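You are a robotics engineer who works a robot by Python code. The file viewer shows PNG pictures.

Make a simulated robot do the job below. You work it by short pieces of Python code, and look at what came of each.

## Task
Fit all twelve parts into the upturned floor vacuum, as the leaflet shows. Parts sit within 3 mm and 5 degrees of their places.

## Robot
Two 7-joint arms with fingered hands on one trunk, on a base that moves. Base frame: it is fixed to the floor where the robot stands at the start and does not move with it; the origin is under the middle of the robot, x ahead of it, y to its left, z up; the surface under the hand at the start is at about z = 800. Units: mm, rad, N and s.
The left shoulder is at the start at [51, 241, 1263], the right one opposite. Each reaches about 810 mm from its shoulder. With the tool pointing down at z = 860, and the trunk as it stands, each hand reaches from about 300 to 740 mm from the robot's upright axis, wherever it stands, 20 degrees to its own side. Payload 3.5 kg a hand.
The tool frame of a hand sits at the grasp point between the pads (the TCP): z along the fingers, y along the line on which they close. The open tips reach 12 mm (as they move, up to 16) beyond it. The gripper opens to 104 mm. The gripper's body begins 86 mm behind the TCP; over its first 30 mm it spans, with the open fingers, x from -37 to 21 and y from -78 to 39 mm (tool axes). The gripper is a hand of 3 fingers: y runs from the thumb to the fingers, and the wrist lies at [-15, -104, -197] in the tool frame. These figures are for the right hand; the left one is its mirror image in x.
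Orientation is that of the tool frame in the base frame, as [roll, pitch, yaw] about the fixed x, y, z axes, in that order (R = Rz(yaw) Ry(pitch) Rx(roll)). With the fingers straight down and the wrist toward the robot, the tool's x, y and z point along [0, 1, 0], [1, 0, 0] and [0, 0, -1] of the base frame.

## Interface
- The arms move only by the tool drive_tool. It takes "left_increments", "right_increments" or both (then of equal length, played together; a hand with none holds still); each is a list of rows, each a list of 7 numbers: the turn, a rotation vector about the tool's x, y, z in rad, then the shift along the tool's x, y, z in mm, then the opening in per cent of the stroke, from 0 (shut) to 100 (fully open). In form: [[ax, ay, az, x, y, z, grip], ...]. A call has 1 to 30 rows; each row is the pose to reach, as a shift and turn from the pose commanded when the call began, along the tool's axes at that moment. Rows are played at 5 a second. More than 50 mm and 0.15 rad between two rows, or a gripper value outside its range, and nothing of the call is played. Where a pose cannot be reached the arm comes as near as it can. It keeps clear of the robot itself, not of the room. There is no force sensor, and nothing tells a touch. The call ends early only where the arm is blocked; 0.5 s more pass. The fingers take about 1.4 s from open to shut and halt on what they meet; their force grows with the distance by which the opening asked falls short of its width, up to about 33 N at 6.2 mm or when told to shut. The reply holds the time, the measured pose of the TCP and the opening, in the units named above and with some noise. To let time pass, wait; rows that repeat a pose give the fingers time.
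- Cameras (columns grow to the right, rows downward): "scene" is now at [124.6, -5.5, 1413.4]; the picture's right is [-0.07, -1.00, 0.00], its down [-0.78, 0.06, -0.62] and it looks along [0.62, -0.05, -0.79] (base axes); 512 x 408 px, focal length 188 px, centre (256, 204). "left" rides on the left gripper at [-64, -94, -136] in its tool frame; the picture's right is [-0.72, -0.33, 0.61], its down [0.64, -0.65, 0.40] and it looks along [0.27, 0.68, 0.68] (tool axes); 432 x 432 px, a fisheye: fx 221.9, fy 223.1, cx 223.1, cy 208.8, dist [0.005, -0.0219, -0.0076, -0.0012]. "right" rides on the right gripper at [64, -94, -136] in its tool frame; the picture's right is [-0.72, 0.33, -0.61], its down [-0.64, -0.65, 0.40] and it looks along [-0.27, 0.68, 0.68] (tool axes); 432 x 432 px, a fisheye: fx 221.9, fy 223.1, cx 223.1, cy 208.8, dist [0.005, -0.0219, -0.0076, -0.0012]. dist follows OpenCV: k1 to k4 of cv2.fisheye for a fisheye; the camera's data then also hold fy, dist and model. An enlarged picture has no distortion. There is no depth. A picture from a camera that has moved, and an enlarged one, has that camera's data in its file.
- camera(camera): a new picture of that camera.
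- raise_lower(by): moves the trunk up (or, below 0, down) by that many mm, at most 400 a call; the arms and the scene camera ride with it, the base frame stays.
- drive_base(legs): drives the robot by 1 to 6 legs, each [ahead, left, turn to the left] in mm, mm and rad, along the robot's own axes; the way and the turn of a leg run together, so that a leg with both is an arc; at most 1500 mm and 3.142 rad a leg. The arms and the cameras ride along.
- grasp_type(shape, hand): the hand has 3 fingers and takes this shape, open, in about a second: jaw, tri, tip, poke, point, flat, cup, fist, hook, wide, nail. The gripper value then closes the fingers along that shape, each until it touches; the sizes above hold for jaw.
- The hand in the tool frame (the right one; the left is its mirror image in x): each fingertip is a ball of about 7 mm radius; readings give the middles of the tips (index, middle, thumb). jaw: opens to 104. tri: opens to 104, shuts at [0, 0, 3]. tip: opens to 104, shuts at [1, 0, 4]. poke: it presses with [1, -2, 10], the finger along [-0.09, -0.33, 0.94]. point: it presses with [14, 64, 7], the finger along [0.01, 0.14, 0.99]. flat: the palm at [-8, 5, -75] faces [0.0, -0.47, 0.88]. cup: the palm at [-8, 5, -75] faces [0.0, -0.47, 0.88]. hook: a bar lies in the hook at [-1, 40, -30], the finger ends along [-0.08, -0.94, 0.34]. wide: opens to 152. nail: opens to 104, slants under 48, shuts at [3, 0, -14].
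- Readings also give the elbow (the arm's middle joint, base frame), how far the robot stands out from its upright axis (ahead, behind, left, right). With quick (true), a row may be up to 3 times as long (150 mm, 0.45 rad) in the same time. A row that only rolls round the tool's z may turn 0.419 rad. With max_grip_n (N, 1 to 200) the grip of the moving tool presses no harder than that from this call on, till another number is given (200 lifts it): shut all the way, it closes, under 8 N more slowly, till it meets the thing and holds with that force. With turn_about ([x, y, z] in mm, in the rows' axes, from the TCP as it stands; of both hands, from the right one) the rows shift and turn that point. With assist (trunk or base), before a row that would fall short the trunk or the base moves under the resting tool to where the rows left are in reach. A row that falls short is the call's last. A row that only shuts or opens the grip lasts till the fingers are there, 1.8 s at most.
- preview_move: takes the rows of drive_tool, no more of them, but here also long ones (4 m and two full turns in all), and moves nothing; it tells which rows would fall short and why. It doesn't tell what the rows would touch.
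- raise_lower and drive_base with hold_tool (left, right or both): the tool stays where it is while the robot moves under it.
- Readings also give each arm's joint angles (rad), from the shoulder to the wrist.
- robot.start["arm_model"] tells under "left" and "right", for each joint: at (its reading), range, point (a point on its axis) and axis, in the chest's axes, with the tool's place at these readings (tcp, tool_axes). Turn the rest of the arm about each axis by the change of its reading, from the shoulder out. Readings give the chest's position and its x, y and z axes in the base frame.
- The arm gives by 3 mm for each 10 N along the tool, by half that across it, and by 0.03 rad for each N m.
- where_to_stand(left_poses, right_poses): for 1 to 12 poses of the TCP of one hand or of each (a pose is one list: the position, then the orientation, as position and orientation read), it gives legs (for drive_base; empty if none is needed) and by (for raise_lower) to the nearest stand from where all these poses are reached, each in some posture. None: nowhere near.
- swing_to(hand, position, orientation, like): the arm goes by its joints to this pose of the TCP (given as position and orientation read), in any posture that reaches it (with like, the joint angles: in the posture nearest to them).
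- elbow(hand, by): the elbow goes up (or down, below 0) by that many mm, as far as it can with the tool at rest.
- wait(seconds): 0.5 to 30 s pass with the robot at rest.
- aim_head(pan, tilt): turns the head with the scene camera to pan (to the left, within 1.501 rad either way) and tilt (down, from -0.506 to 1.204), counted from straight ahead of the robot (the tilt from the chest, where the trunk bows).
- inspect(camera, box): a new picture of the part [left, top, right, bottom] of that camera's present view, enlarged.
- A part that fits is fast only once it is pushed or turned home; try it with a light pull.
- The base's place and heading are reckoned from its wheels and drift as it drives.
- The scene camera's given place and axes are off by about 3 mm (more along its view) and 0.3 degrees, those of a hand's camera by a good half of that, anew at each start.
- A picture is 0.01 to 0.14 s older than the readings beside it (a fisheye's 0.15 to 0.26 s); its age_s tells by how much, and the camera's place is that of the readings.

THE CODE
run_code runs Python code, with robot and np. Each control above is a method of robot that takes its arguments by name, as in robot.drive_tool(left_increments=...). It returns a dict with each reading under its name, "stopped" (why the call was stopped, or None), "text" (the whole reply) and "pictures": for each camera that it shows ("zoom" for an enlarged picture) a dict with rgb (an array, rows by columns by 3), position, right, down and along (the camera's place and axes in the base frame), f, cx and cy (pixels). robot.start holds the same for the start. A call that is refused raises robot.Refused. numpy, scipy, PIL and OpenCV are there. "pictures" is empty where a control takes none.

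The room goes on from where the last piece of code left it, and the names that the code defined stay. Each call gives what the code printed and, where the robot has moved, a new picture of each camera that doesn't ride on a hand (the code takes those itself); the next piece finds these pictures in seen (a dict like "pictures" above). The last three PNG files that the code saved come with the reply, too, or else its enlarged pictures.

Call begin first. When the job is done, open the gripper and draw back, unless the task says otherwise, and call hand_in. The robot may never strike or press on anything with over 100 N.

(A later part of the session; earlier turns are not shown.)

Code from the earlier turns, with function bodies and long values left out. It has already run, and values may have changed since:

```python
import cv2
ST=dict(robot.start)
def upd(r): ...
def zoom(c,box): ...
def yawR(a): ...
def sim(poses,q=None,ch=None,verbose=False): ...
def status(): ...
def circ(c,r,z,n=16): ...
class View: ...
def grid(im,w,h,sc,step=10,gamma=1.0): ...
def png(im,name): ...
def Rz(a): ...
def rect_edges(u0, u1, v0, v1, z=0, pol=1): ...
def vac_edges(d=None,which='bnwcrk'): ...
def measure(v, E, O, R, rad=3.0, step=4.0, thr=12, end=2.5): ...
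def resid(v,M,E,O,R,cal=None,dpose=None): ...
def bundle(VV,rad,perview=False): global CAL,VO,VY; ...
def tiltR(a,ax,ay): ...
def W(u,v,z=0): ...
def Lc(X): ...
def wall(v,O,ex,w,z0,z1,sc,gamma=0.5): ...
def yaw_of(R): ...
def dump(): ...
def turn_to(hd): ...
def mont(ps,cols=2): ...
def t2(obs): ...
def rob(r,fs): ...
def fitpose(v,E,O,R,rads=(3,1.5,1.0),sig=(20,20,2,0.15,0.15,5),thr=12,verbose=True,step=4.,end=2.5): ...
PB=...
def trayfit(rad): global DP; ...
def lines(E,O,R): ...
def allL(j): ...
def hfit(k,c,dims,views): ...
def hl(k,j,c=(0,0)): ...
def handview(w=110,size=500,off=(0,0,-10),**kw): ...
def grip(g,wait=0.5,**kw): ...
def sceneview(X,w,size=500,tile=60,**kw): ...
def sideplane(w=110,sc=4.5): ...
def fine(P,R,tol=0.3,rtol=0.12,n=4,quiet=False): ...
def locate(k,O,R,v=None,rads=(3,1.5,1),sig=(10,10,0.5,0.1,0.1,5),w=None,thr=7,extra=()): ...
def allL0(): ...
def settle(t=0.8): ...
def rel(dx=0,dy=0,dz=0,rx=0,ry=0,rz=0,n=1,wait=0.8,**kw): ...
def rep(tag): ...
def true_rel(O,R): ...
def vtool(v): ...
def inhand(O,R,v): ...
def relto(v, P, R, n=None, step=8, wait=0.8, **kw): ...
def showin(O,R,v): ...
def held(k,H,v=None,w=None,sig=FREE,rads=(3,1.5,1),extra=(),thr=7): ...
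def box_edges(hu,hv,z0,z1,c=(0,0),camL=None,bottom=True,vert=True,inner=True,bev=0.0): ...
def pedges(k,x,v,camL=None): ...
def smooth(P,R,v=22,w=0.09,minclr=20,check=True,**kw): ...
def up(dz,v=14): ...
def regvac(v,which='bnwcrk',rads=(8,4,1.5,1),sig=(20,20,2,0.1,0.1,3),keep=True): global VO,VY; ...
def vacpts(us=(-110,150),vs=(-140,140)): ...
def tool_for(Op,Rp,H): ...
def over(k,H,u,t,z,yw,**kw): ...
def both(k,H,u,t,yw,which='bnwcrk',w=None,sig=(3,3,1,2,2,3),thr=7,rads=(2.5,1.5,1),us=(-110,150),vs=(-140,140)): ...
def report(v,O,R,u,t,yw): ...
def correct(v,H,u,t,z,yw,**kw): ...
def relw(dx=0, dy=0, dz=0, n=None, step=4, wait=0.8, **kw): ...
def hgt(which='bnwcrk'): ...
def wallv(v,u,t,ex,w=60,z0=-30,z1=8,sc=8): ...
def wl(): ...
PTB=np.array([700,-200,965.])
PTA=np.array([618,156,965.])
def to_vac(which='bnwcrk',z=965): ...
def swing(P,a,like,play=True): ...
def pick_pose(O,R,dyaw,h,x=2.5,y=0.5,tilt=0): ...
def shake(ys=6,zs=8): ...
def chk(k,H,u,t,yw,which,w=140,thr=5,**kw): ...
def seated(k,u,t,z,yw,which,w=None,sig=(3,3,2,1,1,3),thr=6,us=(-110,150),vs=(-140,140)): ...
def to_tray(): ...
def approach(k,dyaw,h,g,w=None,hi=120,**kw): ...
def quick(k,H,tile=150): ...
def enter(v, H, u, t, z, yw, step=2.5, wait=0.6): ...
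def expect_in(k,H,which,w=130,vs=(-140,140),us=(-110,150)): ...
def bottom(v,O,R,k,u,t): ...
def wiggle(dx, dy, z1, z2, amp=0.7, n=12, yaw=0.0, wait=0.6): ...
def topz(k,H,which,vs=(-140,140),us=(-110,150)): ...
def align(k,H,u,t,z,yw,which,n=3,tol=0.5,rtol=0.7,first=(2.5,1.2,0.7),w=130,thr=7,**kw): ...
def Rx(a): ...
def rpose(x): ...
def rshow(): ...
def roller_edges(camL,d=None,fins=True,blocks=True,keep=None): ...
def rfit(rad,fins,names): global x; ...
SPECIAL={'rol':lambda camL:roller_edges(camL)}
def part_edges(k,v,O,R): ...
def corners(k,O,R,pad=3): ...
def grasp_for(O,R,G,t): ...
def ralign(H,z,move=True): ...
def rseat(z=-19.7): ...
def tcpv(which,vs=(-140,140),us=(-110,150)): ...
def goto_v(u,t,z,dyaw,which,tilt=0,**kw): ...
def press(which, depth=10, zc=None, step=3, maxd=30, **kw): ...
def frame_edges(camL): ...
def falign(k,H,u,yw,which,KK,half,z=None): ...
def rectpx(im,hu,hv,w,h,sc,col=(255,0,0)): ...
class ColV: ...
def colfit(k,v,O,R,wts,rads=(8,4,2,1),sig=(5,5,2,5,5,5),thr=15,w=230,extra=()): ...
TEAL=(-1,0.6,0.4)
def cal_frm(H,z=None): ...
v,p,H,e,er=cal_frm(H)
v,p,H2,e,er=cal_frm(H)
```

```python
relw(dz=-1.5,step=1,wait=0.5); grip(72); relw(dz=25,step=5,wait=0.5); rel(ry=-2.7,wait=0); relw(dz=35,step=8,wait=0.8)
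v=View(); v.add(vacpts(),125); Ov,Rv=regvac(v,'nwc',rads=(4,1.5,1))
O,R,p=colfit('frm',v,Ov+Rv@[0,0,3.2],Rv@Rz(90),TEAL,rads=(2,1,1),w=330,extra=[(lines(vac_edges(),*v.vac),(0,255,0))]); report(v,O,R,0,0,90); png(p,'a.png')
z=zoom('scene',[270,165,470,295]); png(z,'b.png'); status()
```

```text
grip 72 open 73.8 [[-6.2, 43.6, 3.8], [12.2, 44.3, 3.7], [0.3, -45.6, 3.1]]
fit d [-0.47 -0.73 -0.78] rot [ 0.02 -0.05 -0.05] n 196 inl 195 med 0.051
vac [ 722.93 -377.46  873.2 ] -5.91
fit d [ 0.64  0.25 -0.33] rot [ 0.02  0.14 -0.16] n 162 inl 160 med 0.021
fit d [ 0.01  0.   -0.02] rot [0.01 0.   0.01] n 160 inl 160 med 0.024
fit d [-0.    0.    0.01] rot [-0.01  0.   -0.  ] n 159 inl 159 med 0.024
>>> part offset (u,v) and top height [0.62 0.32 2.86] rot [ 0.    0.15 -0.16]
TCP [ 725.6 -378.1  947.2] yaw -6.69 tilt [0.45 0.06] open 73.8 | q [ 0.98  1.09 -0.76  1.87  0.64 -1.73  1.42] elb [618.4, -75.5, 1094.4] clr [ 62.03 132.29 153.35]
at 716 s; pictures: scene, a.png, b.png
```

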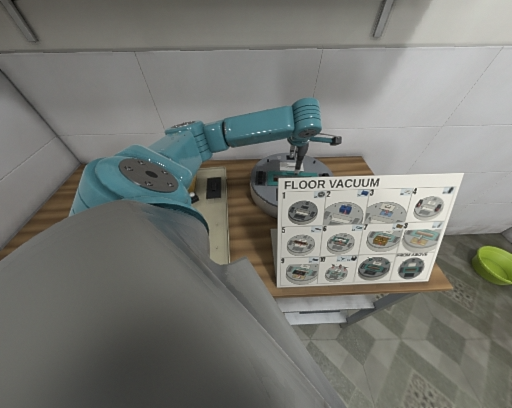

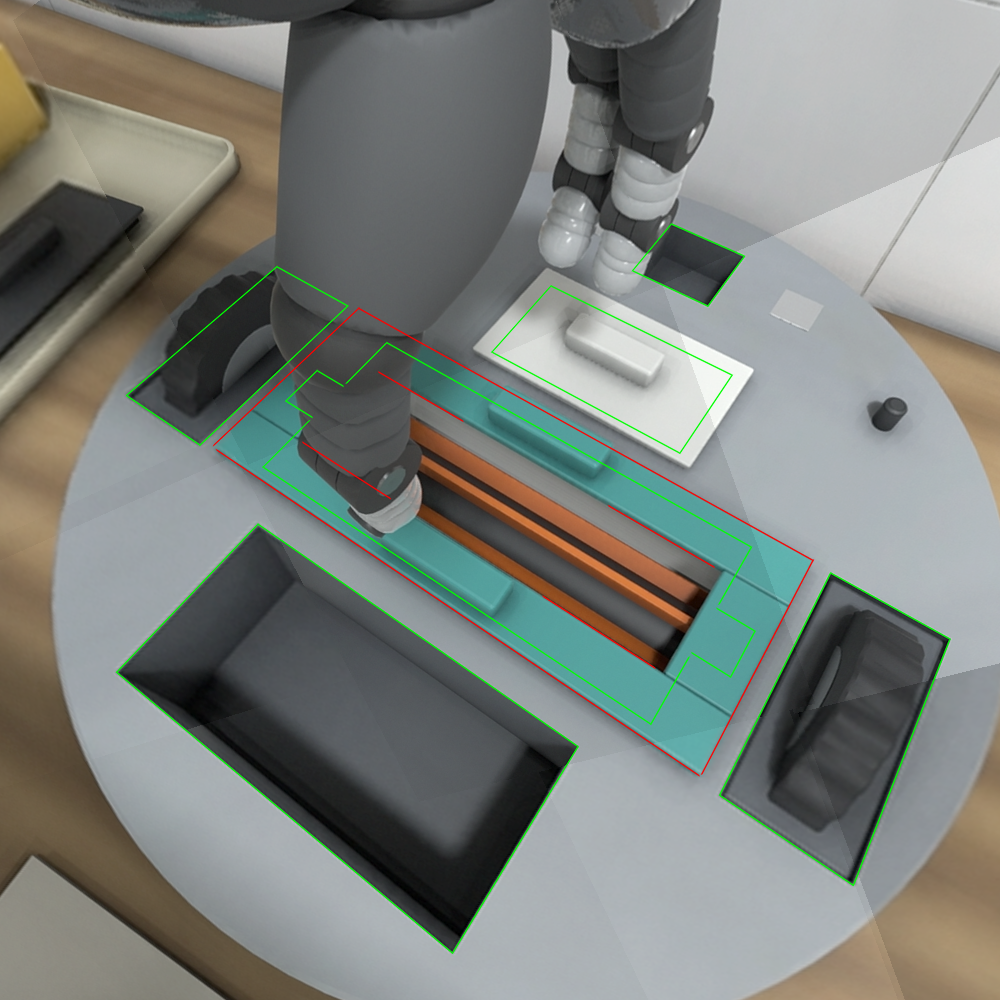

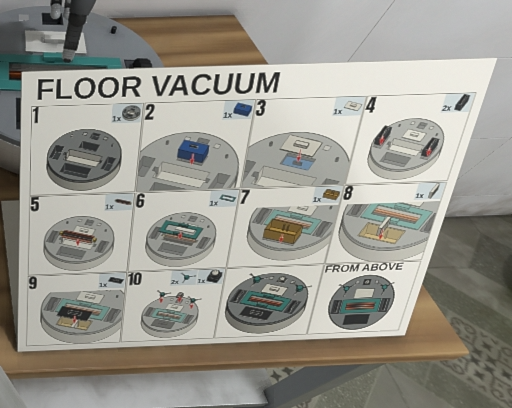

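```python
def big(z,s=2): return cv2.resize(z['rgb'],None,fx=s,fy=s,interpolation=cv2.INTER_CUBIC)
png(big(zoom('scene',[358,218,445,258]),2.5),'a.png')
png(big(zoom('scene',[276,252,362,288]),2.5),'b.png')
png(big(zoom('scene',[355,246,437,286]),2.5),'c.png')
```

```text
at 716 s; pictures: a.png, b.png, c.png
```

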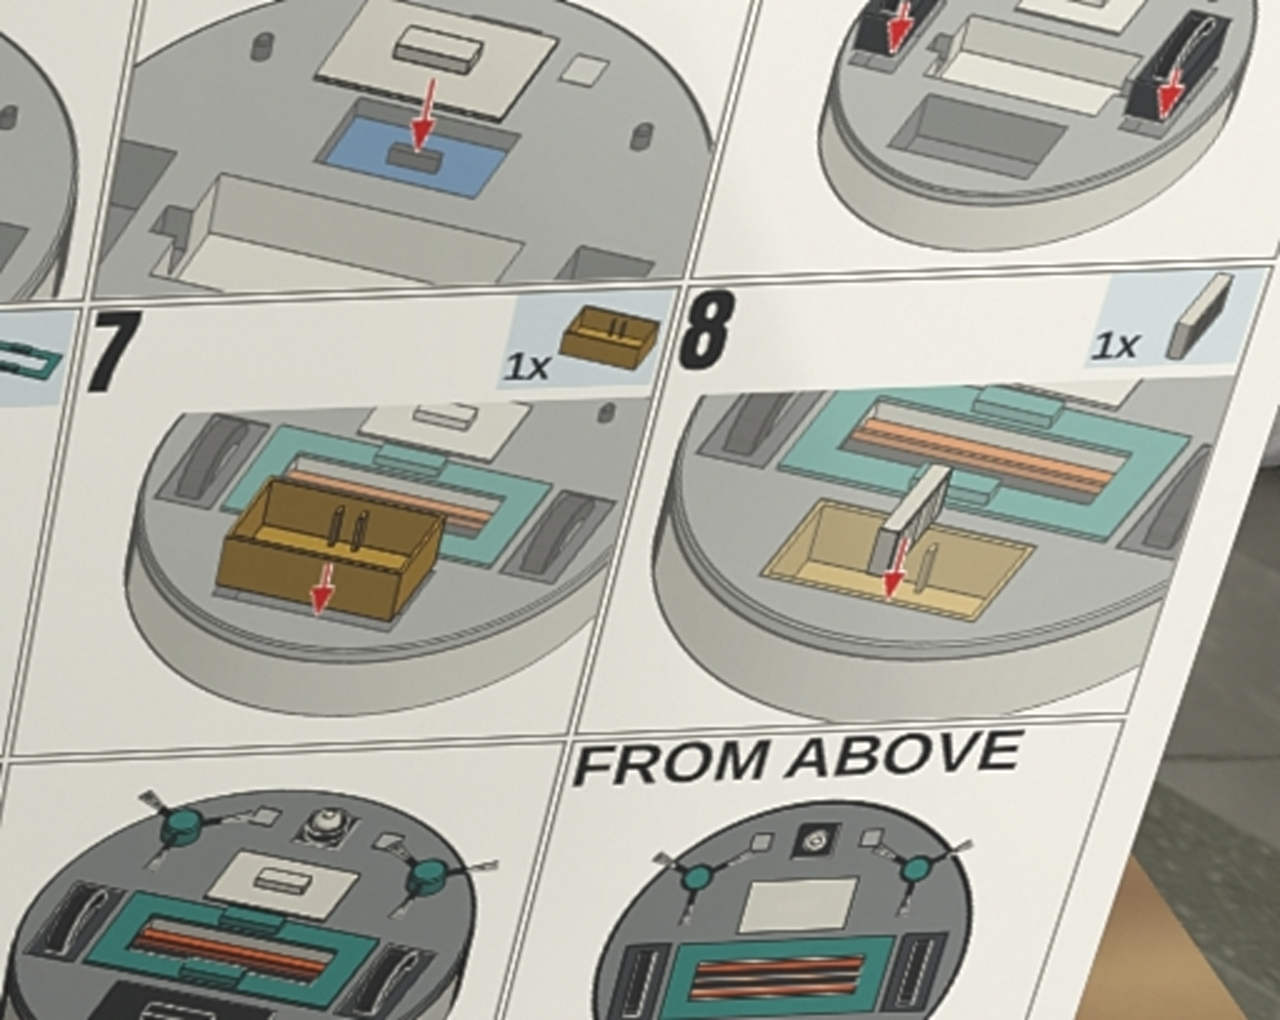

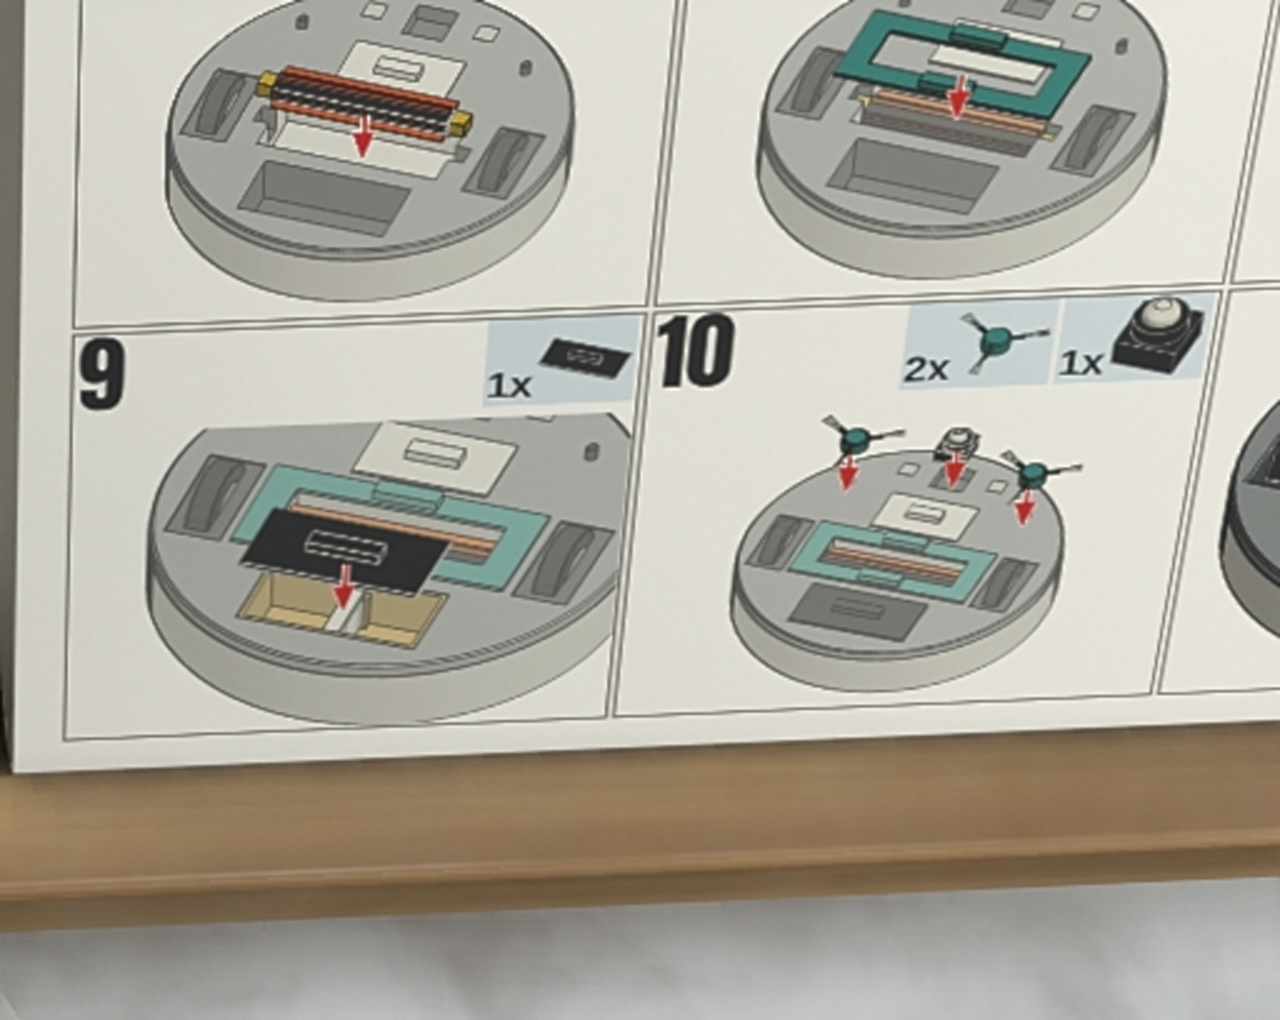

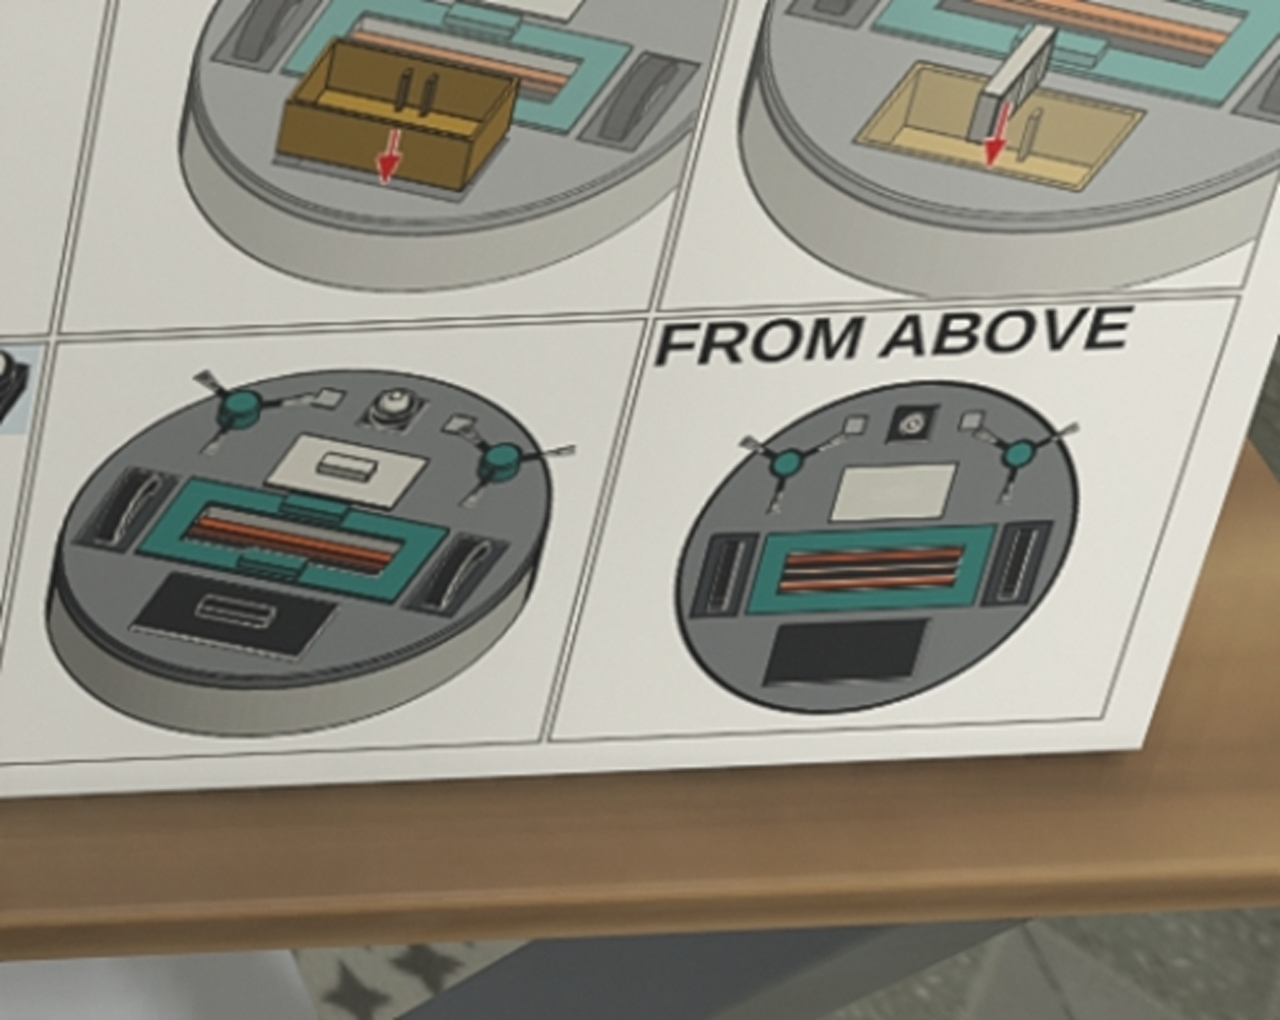

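```python
to_tray()
r=upd(robot.grasp_type(shape='wide',hand='left')); print(r['text'][:1500])
for g in (100,90,80,75): grip(g,max_grip_n=12)
print(PTA,PTB)
O=np.array(PB['bin'][:3])
for z in (960,860): print(sim([(np.array([O[0],O[1],z]),yawR(5))],verbose=True))
```

```text
TCP [ 699.8 -199.7  963.5] yaw -49.72 tilt [-0.06 -0.55] open 73.8 | q [ 0.69  2.17 -1.04  2.21  1.28 -0.37  0.73] elb [527.1, 93.5, 1315.0] clr [109.65 149.17 197.39]
base [85.8, -150.2, -0.446] None
TCP [620.3 154.4 963.7] yaw -15.11 tilt [ 0.23 -0.6 ] open 73.8 | q [ 0.69  2.16 -1.04  2.21  1.27 -0.37  0.73] elb [313.3, 300.0, 1314.9] clr [365.76 149.39 259.51]
q1 [-0.29  0.93  1.    2.21  1.14 -1.62  0.22] 0.2 clr [252.34 147.2  227.53] tcp min [617.96 -12.38 962.03] max [ 659.65  156.01 1013.25] ymax 299
None
TCP [616.5 156.1 999.5] yaw -15.06 tilt [-0.06 -0.1 ] open 73.8 | q [-0.27  0.92  0.99  2.21  1.13 -1.64  0.21] elb [317.2, 285.7, 1025.5] clr [365.73 167.84 262.27]
t: 727.3
left_position: [616.7, 156.0, 999.7]
left_orientation: [-3.141, 0.0, 1.308]
left_opening: 151.4
left_shape: wide
left_fingertips: [[-6.2, 80.7, -14.3], [11.3, 80.7, -12.5], [0.2, -83.3, -14.8]]
left_joint angles: [-0.271, 0.922, 0.991, 2.211, 1.129, -1.637, 0.213]
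left_elbow: [318.7, 285.5, 1024.3]
right_position: [-14.2, -530.1, 638.3]
right_orientation: [-2.369, 0.279, 1.415]
right_opening: 103.7
right_shape: jaw
right_fingertips: [[6.3, 57.7, 2.6], [-11.2, 59.3, 3.9], [-0.5, -59.7, 1.8]]
right_joint angles: [-0.728, 0.609, -0.112, 2.075, 0.047, -1.279, 0.237]
right_elbow: [-180.1, -478.9, 999.3]
trunk travel left (down, up): [-277.0, 477.0]
robot x, y, heading: [85.8, -150.2, -0.444]
stands out: [440.0, 240.0, 572.0, 483.0]
chest position: [133.5, -175.1, 1182.9]
chest axes: [[0.8926, -0.4264, -0.1464], [0.4311, 0.9023, 0.0], [0.1321, -0.0631, 0.9892]]
head pan, tilt: [0.602, 0.899]
grip 100 open 151.8 [[-5.9, 81.9, -14.0], [12.0, 82.8, -12.8], [0.2, -83.3, -14.8]]
grip 90 open 138.1 [[-6.3, 75.2, -8.3], [11.0, 75.8, -6.9], [0.8, -76.0, -7.6]]
grip 80 open 122.4 [[-5.3, 66.0, -3.1], [11.7, 67.9, -1.0], [-0.1, -68.8, -3.8]]
grip 75 open 114.0 [[-6.2, 62.3, -0.2], [11.0, 64.2, 2.0], [-0.4, -65.0, -0.9]]
[618. 156. 965.] [ 700. -200.  965.]
  [795.2  40.5 960. ] [ 0.84  1.02 -0.4   1.65  0.69 -1.48  0.76] elb [ 477.68  205.28 1067.35] [285.59 146.01  82.02]
(array([ 0.84,  1.02, -0.4 ,  1.65,  0.69, -1.48,  0.76]), array([285.59, 146.01,  82.02,   0.33]), np.float64(0.29062646544977655))
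  [795.2  40.5 860. ] [ 0.6   0.88 -0.29  1.57  0.52 -1.3   0.73] elb [ 453.59  189.73 1012.82] [290.7   46.    82.02]
(array([ 0.6 ,  0.88, -0.29,  1.57,  0.52, -1.3 ,  0.73]), array([288.33,  46.  ,  82.02,   0.32]), np.float64(0.01574928513157173))
at 734 s; pictures: scene
```

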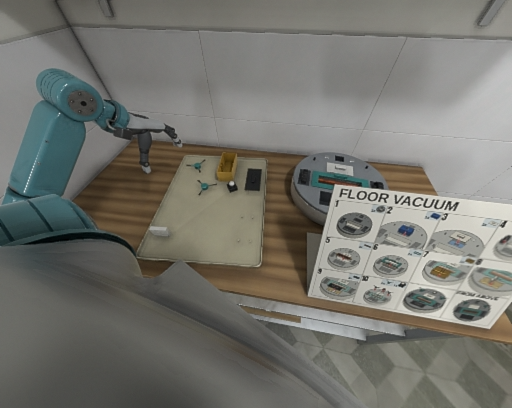

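```python
grip(93)
smooth([795,40.5,950],5,v=30,w=0.1); settle()
O=np.array(PB['bin'][:3]); R=Rz(5)
v=View(corners('bin',O,R),tile=70)
YEL=(0.6,0.4,-1.0)
p=v.persp(O+[0,0,-15],190,1000,gamma=0.8,lines=[(lines(part_edges('bin',v,O,R),O,R),(255,0,0))]); png(p,'a.png')
png(grid(v.ortho(O,5,90,150,7),90,150,7,gamma=0.8),'b.png')
v0=v
```

```text
grip 93 open 141.9 [[-6.3, 77.2, -10.6], [10.6, 78.2, -8.6], [-0.2, -78.9, -10.1]]
TCP [796.9  40.4 949.8] yaw 5.17 tilt [0.15 0.01] open 141.9 | q [ 0.8   0.99 -0.38  1.64  0.66 -1.46  0.76] elb [474.6, 202.9, 1060.0] clr [285.85 136.84  80.  ]
at 738 s; pictures: scene, a.png, b.png
```

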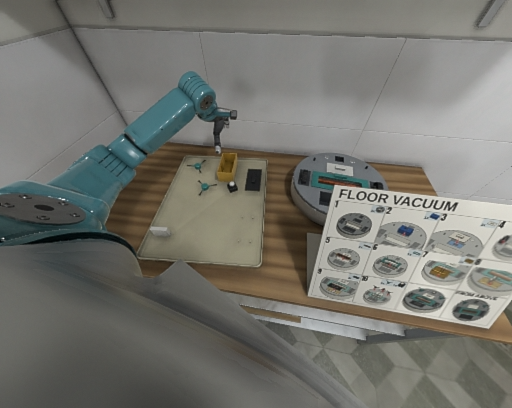

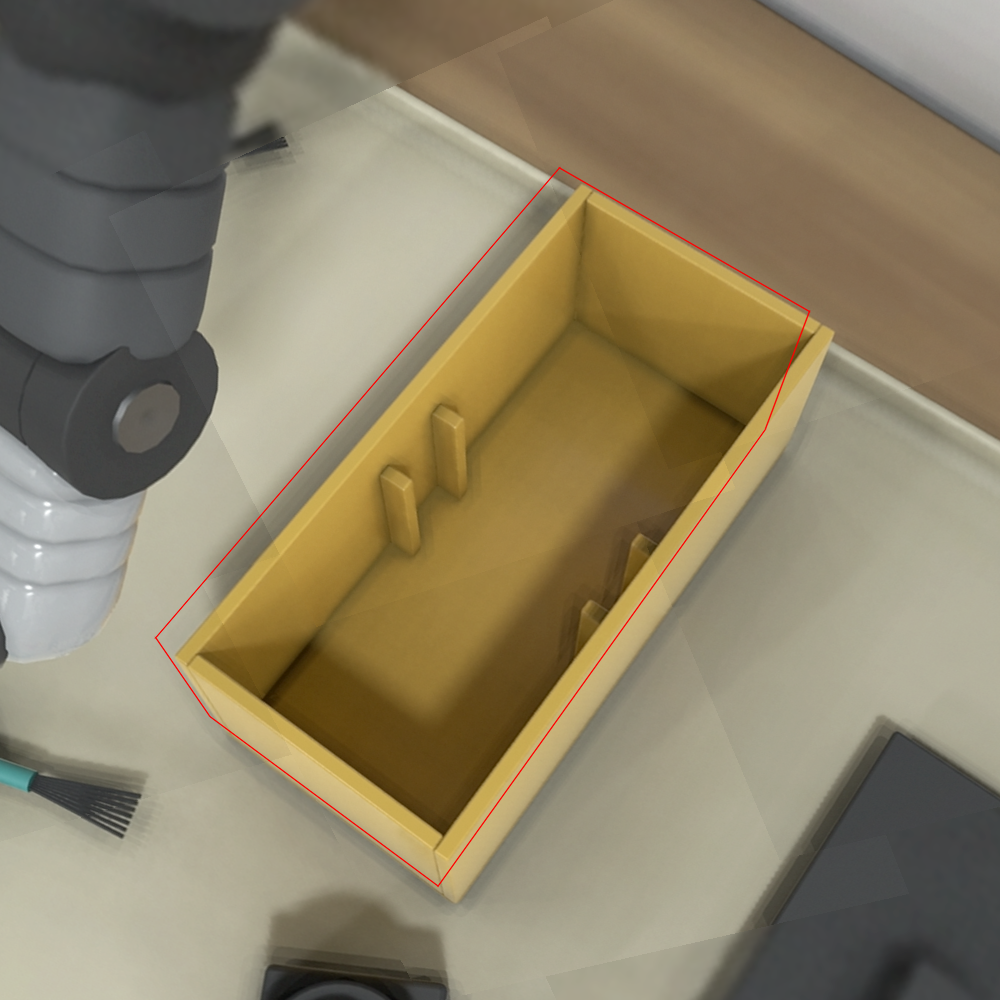

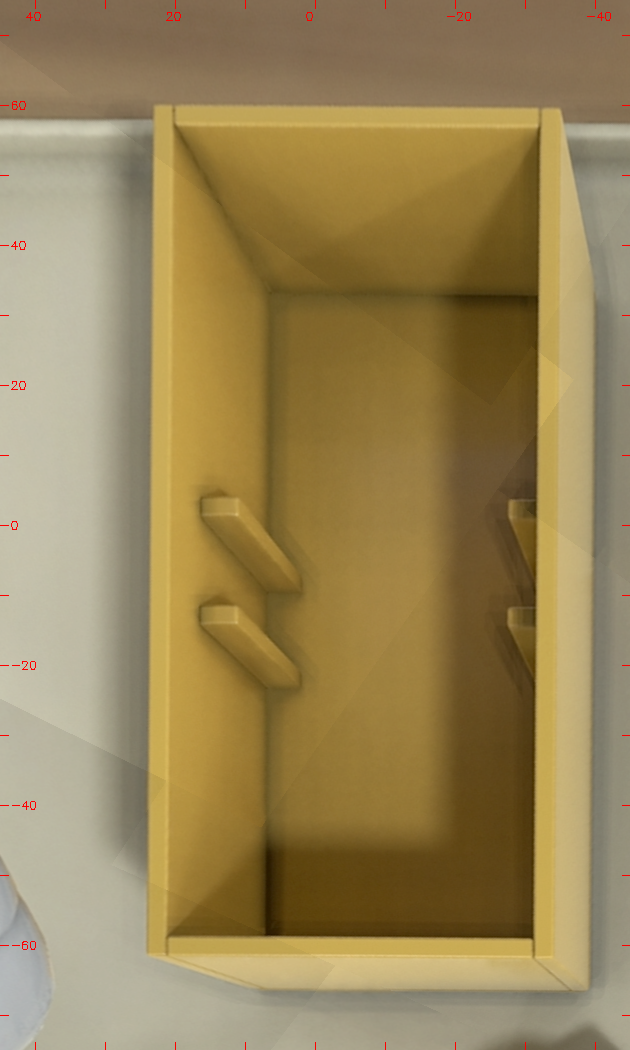

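```python
BW=2.8
def bin_edges(camL):
    x=PB['bin']; E=box_edges(x[4],x[5],-x[6],0,camL=camL,vert=True,inner=False,bev=0.3)
    E+=[(np.array(a,float),np.array(b,float),n,0) for a,b,n,p in rect_edges(-x[4]+BW,x[4]-BW,-x[5]+BW,x[5]-BW,pol=0)]
    return E
SPECIAL['bin']=bin_edges
O1=O+R@[-0.6,-5.5,0]
v,O1,R1,p=locate('bin',O1,Rz(4.6),v=v0,rads=(1.3,1,0.8),sig=(3,3,1,0.1,0.1,3),w=190); png(p,'a.png')
M,r=v.lastM; E=part_edges('bin',v,O1,R1)
for i,e in enumerate(E):
    s=M[:,0]==i
    if s.any(): print(i,np.round(e[0],1),np.round(e[1],1),s.sum(),round(float(np.median(r[s])),2))
relto(v,*pick_pose(O1,R1,0,25,x=2.5,y=0.5))
v,O2,R2,p=locate('bin',O1,R1,rads=(1.3,1,0.8),sig=(3,3,1,0.1,0.1,3),w=190); png(p,'b.png'); showin(O2,R2,v)
M,r=v.lastM; E=part_edges('bin',v,O2,R2)
for i,e in enumerate(E):
    s=M[:,0]==i
    if s.any(): print(i,np.round(e[0],1),np.round(e[1],1),s.sum(),round(float(np.median(r[s])),2))
```

```text
fit d [-0.34 -0.03  0.03] rot [ 0.2  -0.01 -0.09] n 260 inl 246 med 0.094
bin at [794.74  34.94 854.33] yaw 4.51 tilt [-0.01 -0.2 ]
0 [-60.8 -28.9 -49. ] [ 60.8 -28.9 -49. ] 40 -0.07
1 [-60.8  28.8  -0. ] [60.8 28.8 -0. ] 40 0.11
2 [-60.8 -28.9 -49. ] [-60.8  28.9 -49. ] 19 -0.39
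3 [ 60.7 -28.9  -0.1] [60.7 28.9 -0.1] 19 0.01
4 [-60.7  28.9 -49. ] [-60.7  28.9   0. ] 16 0.07
5 [ 60.8 -28.8 -49. ] [ 60.8 -28.8   0. ] 16 0.24
6 [-58.  -26.1   0. ] [-58.   26.1   0. ] 17 -0.04
7 [ 58.  -26.1   0. ] [58.  26.1  0. ] 17 -0.25
8 [-58.  -26.1   0. ] [ 58.  -26.1   0. ] 38 0.13
9 [-58.   26.1   0. ] [58.  26.1  0. ] 38 -0.03
rel [-5.87 -2.62 70.25] [0.19 0.   0.53]
fit d [ 0.64 -1.38  0.59] rot [ 0.05 -0.05  0.1 ] n 158 inl 118 med 0.156
bin at [795.39  33.56 854.91] yaw 4.62 tilt [-0.06 -0.24]
in hand [ 0.24 -0.19 26.41] z-axis [-0.24 -0.11] x-axis yaw 89.92
0 [-60.8 -28.9 -49. ] [ 60.8 -28.9 -49. ] 13 0.27
1 [-60.8  28.8  -0.1] [60.8 28.8 -0.1] 25 0.21
2 [-60.8 -28.9 -49. ] [-60.8  28.9 -49. ] 19 -0.31
3 [ 60.7 -28.9  -0.1] [60.7 28.9 -0.1] 19 0.02
4 [-60.7  28.9 -49. ] [-60.7  28.9   0. ] 7 0.08
5 [ 60.8 -28.8 -49. ] [ 60.8 -28.8   0. ] 2 -0.06
6 [-58.  -26.1   0. ] [-58.   26.1   0. ] 14 0.07
7 [ 58.  -26.1   0. ] [58.  26.1  0. ] 17 -0.3
8 [-58.  -26.1   0. ] [ 58.  -26.1   0. ] 36 0.06
9 [-58.   26.1   0. ] [58.  26.1  0. ] 6 0.36
at 741 s; pictures: scene, a.png, b.png
```

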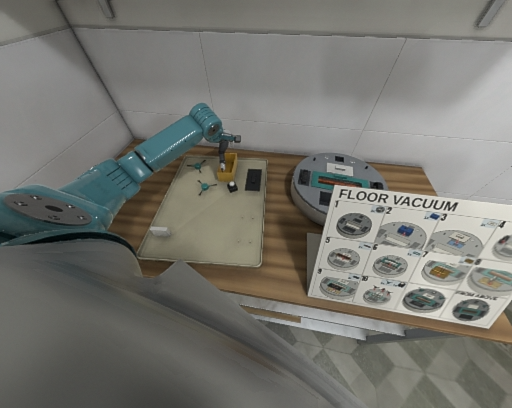

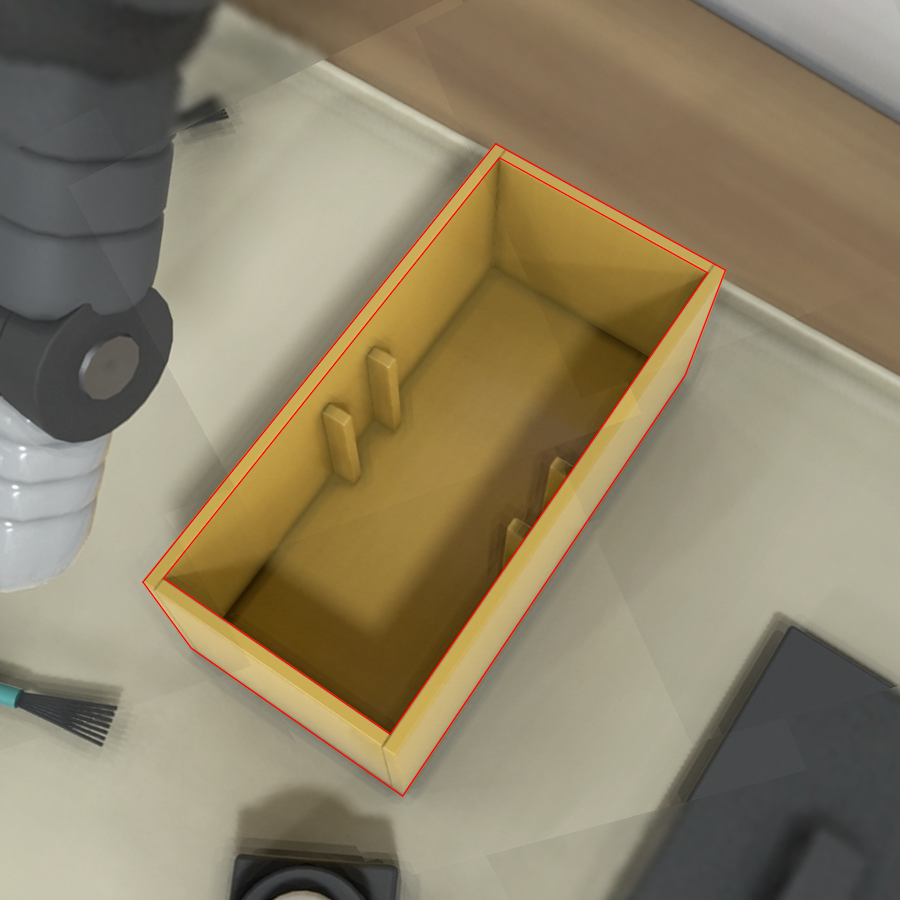

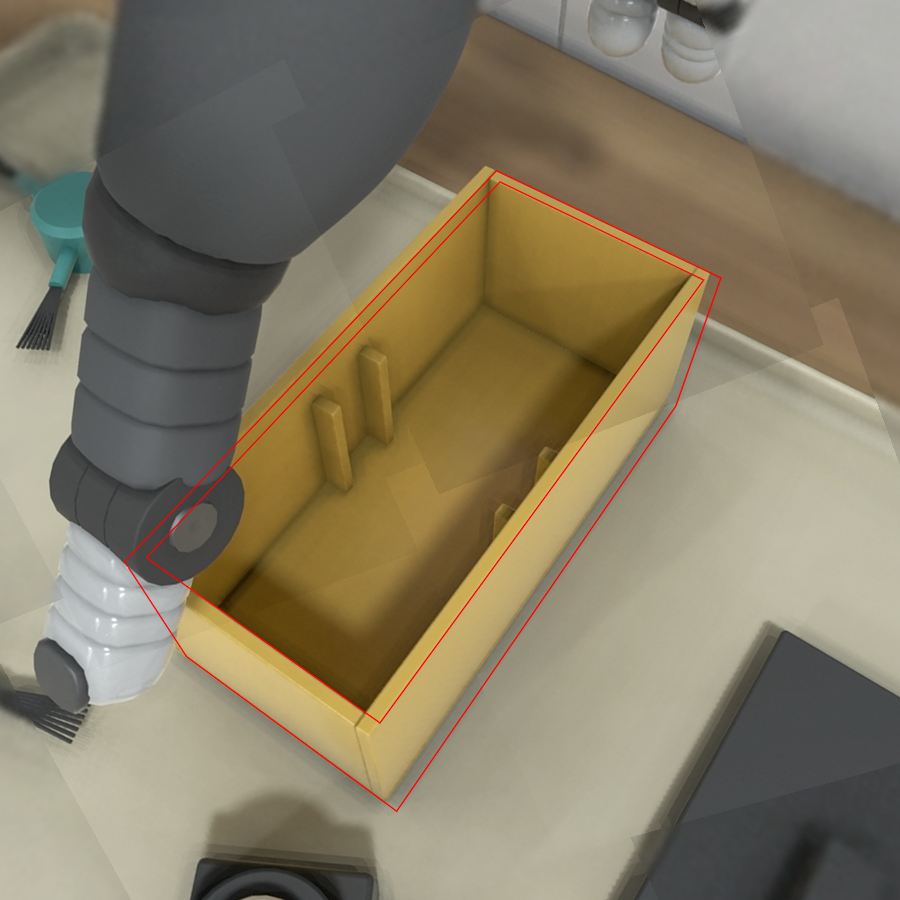

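```python
def binfit(v,O,R,sig=(5,5,1.5,3,3,4),rads=(5,3,1.5,1),w=190,extra=(),silh=None,show=False):
    cv_=ColV(v,YEL,60); x=PB['bin']
    for rd in rads:
        camL=R.T@(v.frame()[0]-O)
        E=[(a,b,n,-1) for a,b,n,p in box_edges(x[4],x[5],-(silh or x[6]),0,camL=camL,vert=True,inner=False,bev=0.3,bottom=silh is None)]
        O,R=fitpose(cv_,E,O,R,rads=(rd,),sig=sig,thr=15,step=3)
    E=E+[(np.array(a,float),np.array(b,float),n,0) for a,b,n,p in rect_edges(-x[4]+BW,x[4]-BW,-x[5]+BW,x[5]-BW,pol=0)]
    E=[(a,b,n,0) for a,b,n,p in E]
    O,R=fitpose(v,E,O,R,rads=(1.0,0.8),sig=sig,thr=7,step=3)
    if show:
        M,r=v.lastM
        for i,e in enumerate(E):
            s=M[:,0]==i
            if s.any(): print(i,np.round(e[0],1),np.round(e[1],1),s.sum(),round(float(np.median(r[s])),2))
    p=v.persp(O+R@[0,0,-15],w,1000,lines=[(lines(E,O,R),(255,0,0))]+list(extra),gamma=0.8)
    return O,R,p
O2,R2,p=binfit(v,O1,R1,sig=(5,5,1.5,0.1,0.1,4),show=True); showin(O2,R2,v); png(p,'a.png'); print(O2)
```

```text
fit d [0.22 1.42 0.99] rot [-0.09 -0.02 -0.03] n 130 inl 125 med 0.093
fit d [-0.05  0.03  0.05] rot [-0.07 -0.   -0.02] n 127 inl 124 med 0.094
fit d [-0.    0.03  0.  ] rot [-0.05  0.    0.  ] n 124 inl 124 med 0.092
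fit d [ 0.01  0.03 -0.02] rot [-0.04  0.    0.01] n 124 inl 124 med 0.081
fit d [ 0.27  0.21 -0.39] rot [ 0.14 -0.05 -0.22] n 228 inl 164 med 0.166
0 [-60.8 -28.9 -49. ] [ 60.8 -28.9 -49. ] 40 -0.22
1 [-60.8  28.8  -0.1] [60.8 28.8 -0.1] 31 0.16
2 [-60.8 -28.9 -49. ] [-60.8  28.9 -49. ] 19 -0.25
3 [ 60.7 -28.9  -0.1] [60.7 28.9 -0.1] 19 -0.04
4 [-60.7  28.9 -49. ] [-60.7  28.9   0. ] 6 -0.12
5 [ 60.8 -28.8 -49. ] [ 60.8 -28.8   0. ] 16 0.14
6 [-58.  -26.1   0. ] [-58.   26.1   0. ] 13 0.08
7 [ 58.  -26.1   0. ] [58.  26.1  0. ] 17 -0.36
8 [-58.  -26.1   0. ] [ 58.  -26.1   0. ] 38 0.29
9 [-58.   26.1   0. ] [58.  26.1  0. ] 29 0.07
in hand [ 3.35 -0.14 26.37] z-axis [-0.09 -0.11] x-axis yaw 90.28
[795.19  36.66 854.95]
at 741 s; pictures: a.png
```

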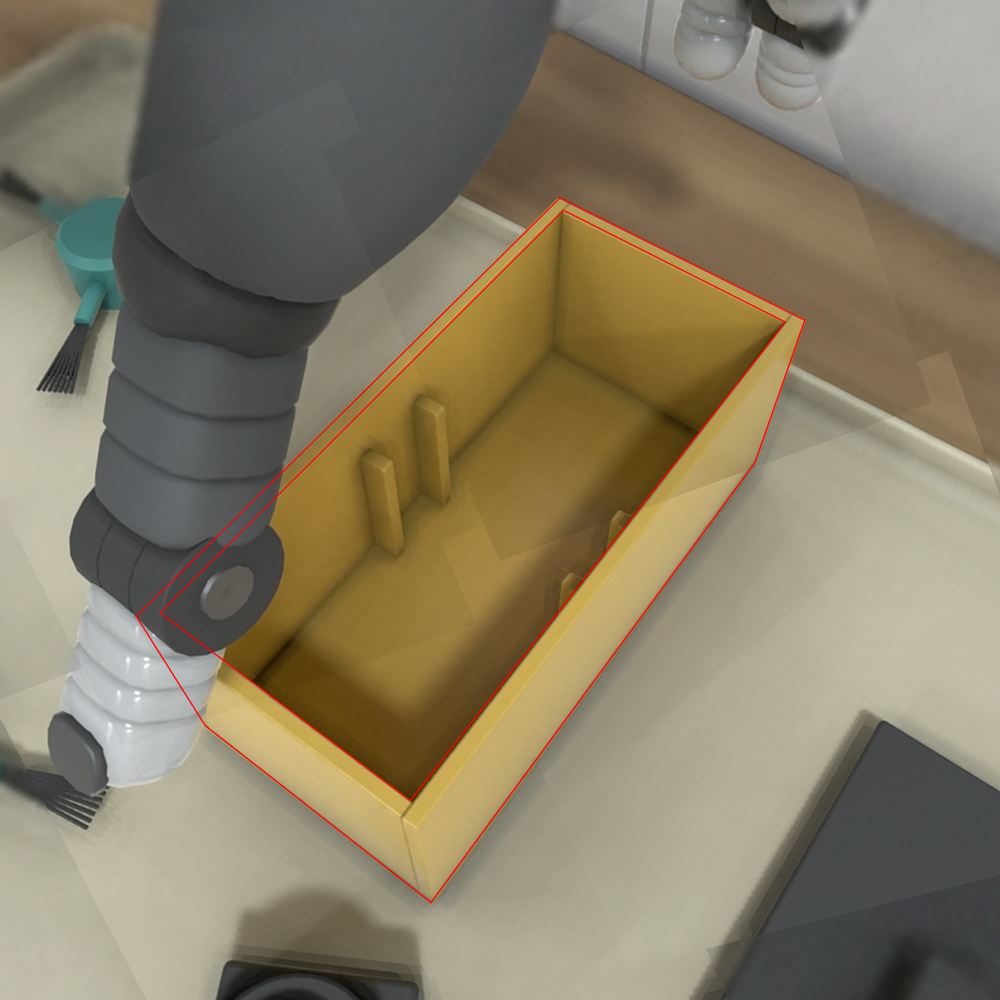

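```python
BW=2.55
relto(v,*pick_pose(O2,R2,0,-12,x=1.4,y=-0.3),step=6)
v=View(corners('bin',O2,R2),tile=90); O3,R3,p=binfit(v,O2,R2,sig=(5,5,1.5,0.1,0.1,4)); showin(O3,R3,v); png(p,'a.png')
grip(70,wait=0.8,max_grip_n=12)
v=View(corners('bin',O2,R2),tile=90); O3,R3,p=binfit(v,O3,R3); H=showin(O3,R3,v); png(p,'b.png'); status()
```

```text
rel [ 1.95  0.16 38.37] [-0.03  0.01  0.28]
fit d [0.16 0.13 0.79] rot [ 0.04 -0.01  0.29] n 111 inl 93 med 0.077
fit d [-0.09 -0.02  0.19] rot [ 0.01 -0.    0.01] n 101 inl 94 med 0.046
fit d [-0.01 -0.02  0.05] rot [ 0.02 -0.    0.01] n 96 inl 95 med 0.04
fit d [ 0.01 -0.01 -0.02] rot [ 0.01 -0.    0.01] n 97 inl 95 med 0.038
fit d [ 0.56  0.26 -0.45] rot [-0.08 -0.07  0.03] n 168 inl 147 med 0.057
in hand [  0.59   1.21 -11.87] z-axis [-0.   -0.01] x-axis yaw 90.05
grip 70 open 121.2 [[-5.9, 67.1, -2.0], [10.9, 66.2, 0.0], [-0.4, -67.9, -3.7]]
fit d [-0.66 -2.33 -0.67] rot [-0.13  0.34 -0.34] n 93 inl 82 med 0.106
fit d [-0.02 -0.1   0.21] rot [ 0.09 -0.01  0.04] n 94 inl 83 med 0.067
fit d [ 0.02 -0.08  0.14] rot [0.09 0.04 0.03] n 91 inl 82 med 0.046
fit d [ 0.05 -0.04  0.07] rot [0.04 0.08 0.03] n 86 inl 82 med 0.035
fit d [ 0.34  0.47 -0.9 ] rot [-0.27 -0.62 -0.09] n 162 inl 139 med 0.031
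in hand [  0.42   1.13 -10.58] z-axis [-0.02 -0.01] x-axis yaw 89.88
TCP [794.6  36.6 843.4] yaw 4.08 tilt [ 0.21 -0.1 ] open 121.2 | q [ 0.61  0.92 -0.41  1.54  0.54 -1.21  0.8 ] elb [451.9, 196.5, 1021.9] clr [291.7   28.96  82.42]
at 746 s; pictures: scene, a.png, b.png
```

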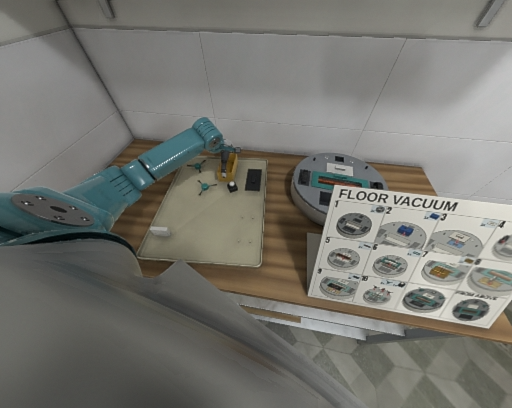

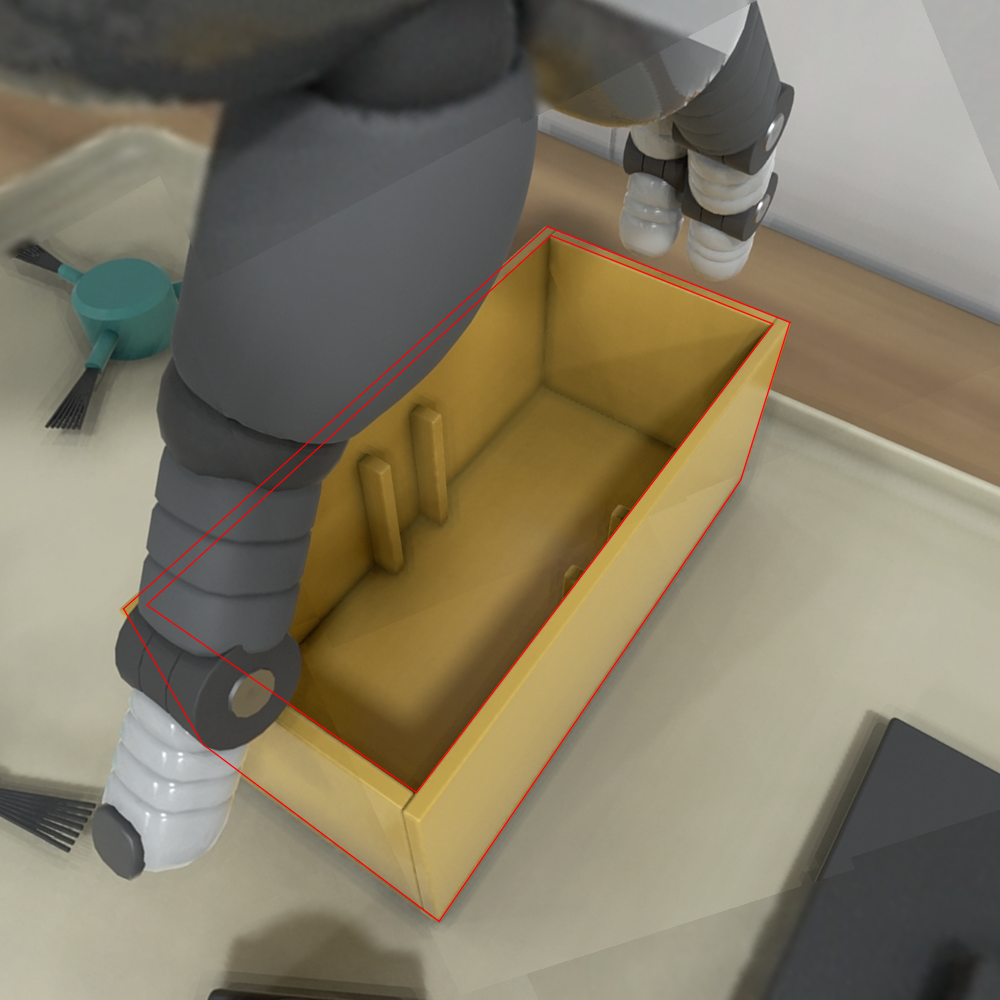

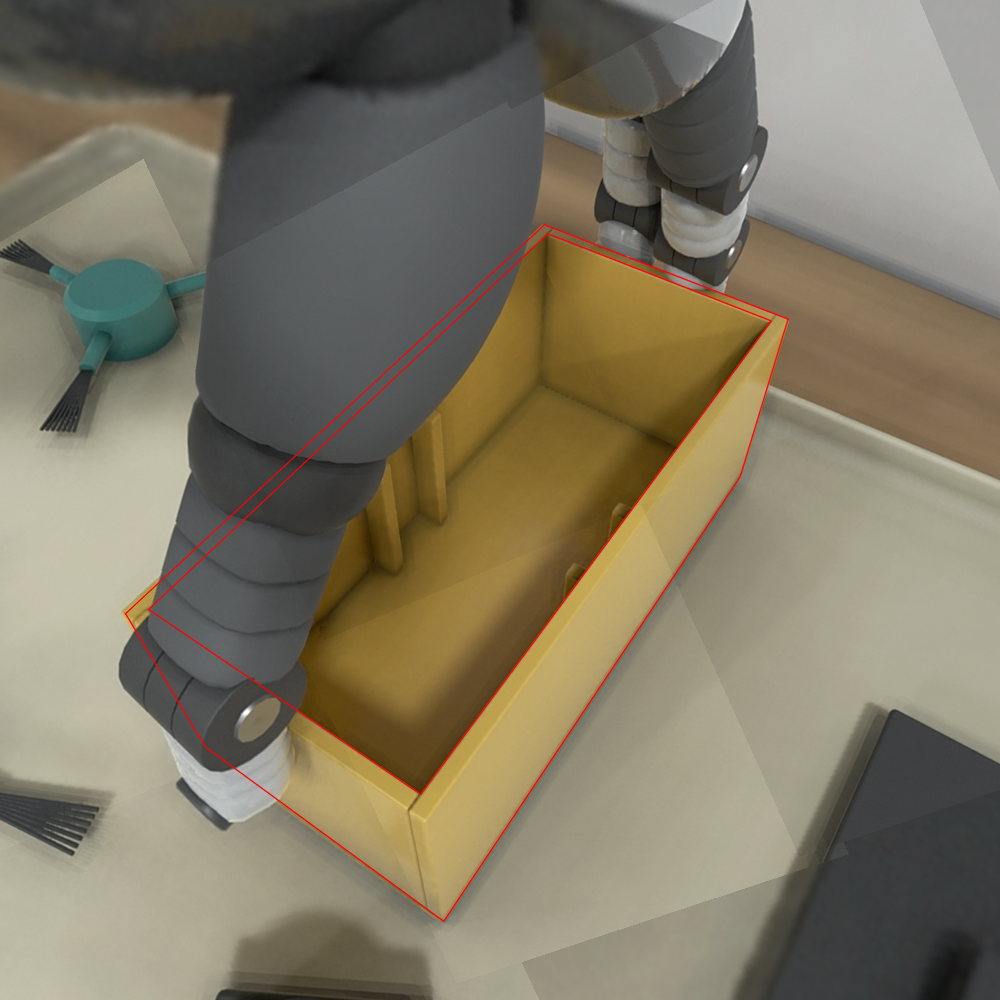

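```python
def binheld(H,v=None,**kw):
    if v is None:
        v=View(); p_,Rt=vtool(v); v.add(corners('bin',p_+Rt@H[0],Rt@H[1]),100)
    p_,Rt=vtool(v); O,R,p=binfit(v,p_+Rt@H[0],Rt@H[1],**kw); H=showin(O,R,v); print(ST['left_opening'],ST['left_fingertips']); return v,O,R,p,H
rel(dz=-8,n=3,wait=1.0)
v,O,R,p,H=binheld(H); png(p,'a.png')
shake(ys=3,zs=6)
v,O,R,p,H=binheld(H); png(p,'b.png'); status()
```

```text
fit d [-0.13 -0.41  0.19] rot [ 0.39  1.02 -0.01] n 96 inl 83 med 0.102
fit d [-0.16 -0.06  0.16] rot [ 0.07 -0.17 -0.01] n 96 inl 82 med 0.076
fit d [ 0.05 -0.08  0.14] rot [0.08 0.07 0.03] n 92 inl 82 med 0.043
fit d [ 0.04 -0.04  0.07] rot [0.05 0.07 0.02] n 86 inl 82 med 0.03
fit d [-0.18  0.18  0.08] rot [-0.33 -0.11 -0.  ] n 157 inl 149 med 0.036
in hand [  0.03   0.72 -11.22] z-axis [-0.33  0.84] x-axis yaw 89.84
121.2 [[-5.9, 67.1, -2.0], [10.9, 66.2, 0.0], [-0.4, -67.9, -3.7]]
fit d [ 0.31 -0.06 -0.27] rot [-0.28  0.09 -0.07] n 97 inl 83 med 0.119
fit d [-0.05 -0.09  0.19] rot [ 0.09 -0.04  0.02] n 96 inl 82 med 0.08
fit d [ 0.04 -0.09  0.14] rot [0.09 0.07 0.03] n 90 inl 83 med 0.046
fit d [ 0.04 -0.04  0.07] rot [0.04 0.07 0.03] n 86 inl 83 med 0.032
fit d [-0.17  0.2   0.01] rot [-0.34 -0.13 -0.01] n 159 inl 148 med 0.043
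in hand [ -0.07   0.89 -11.35] z-axis [0.06 0.92] x-axis yaw 89.85
121.2 [[-5.9, 67.1, -2.0], [10.9, 66.2, 0.0], [-1.4, -67.1, -3.1]]
TCP [793.3  36.5 849.7] yaw 4.02 tilt [-0.09 -0.06] open 121.2 | q [ 0.63  0.92 -0.4   1.54  0.56 -1.23  0.79] elb [455.6, 196.0, 1023.5] clr [290.5   36.57  81.44]
at 754 s; pictures: scene, a.png, b.png
```

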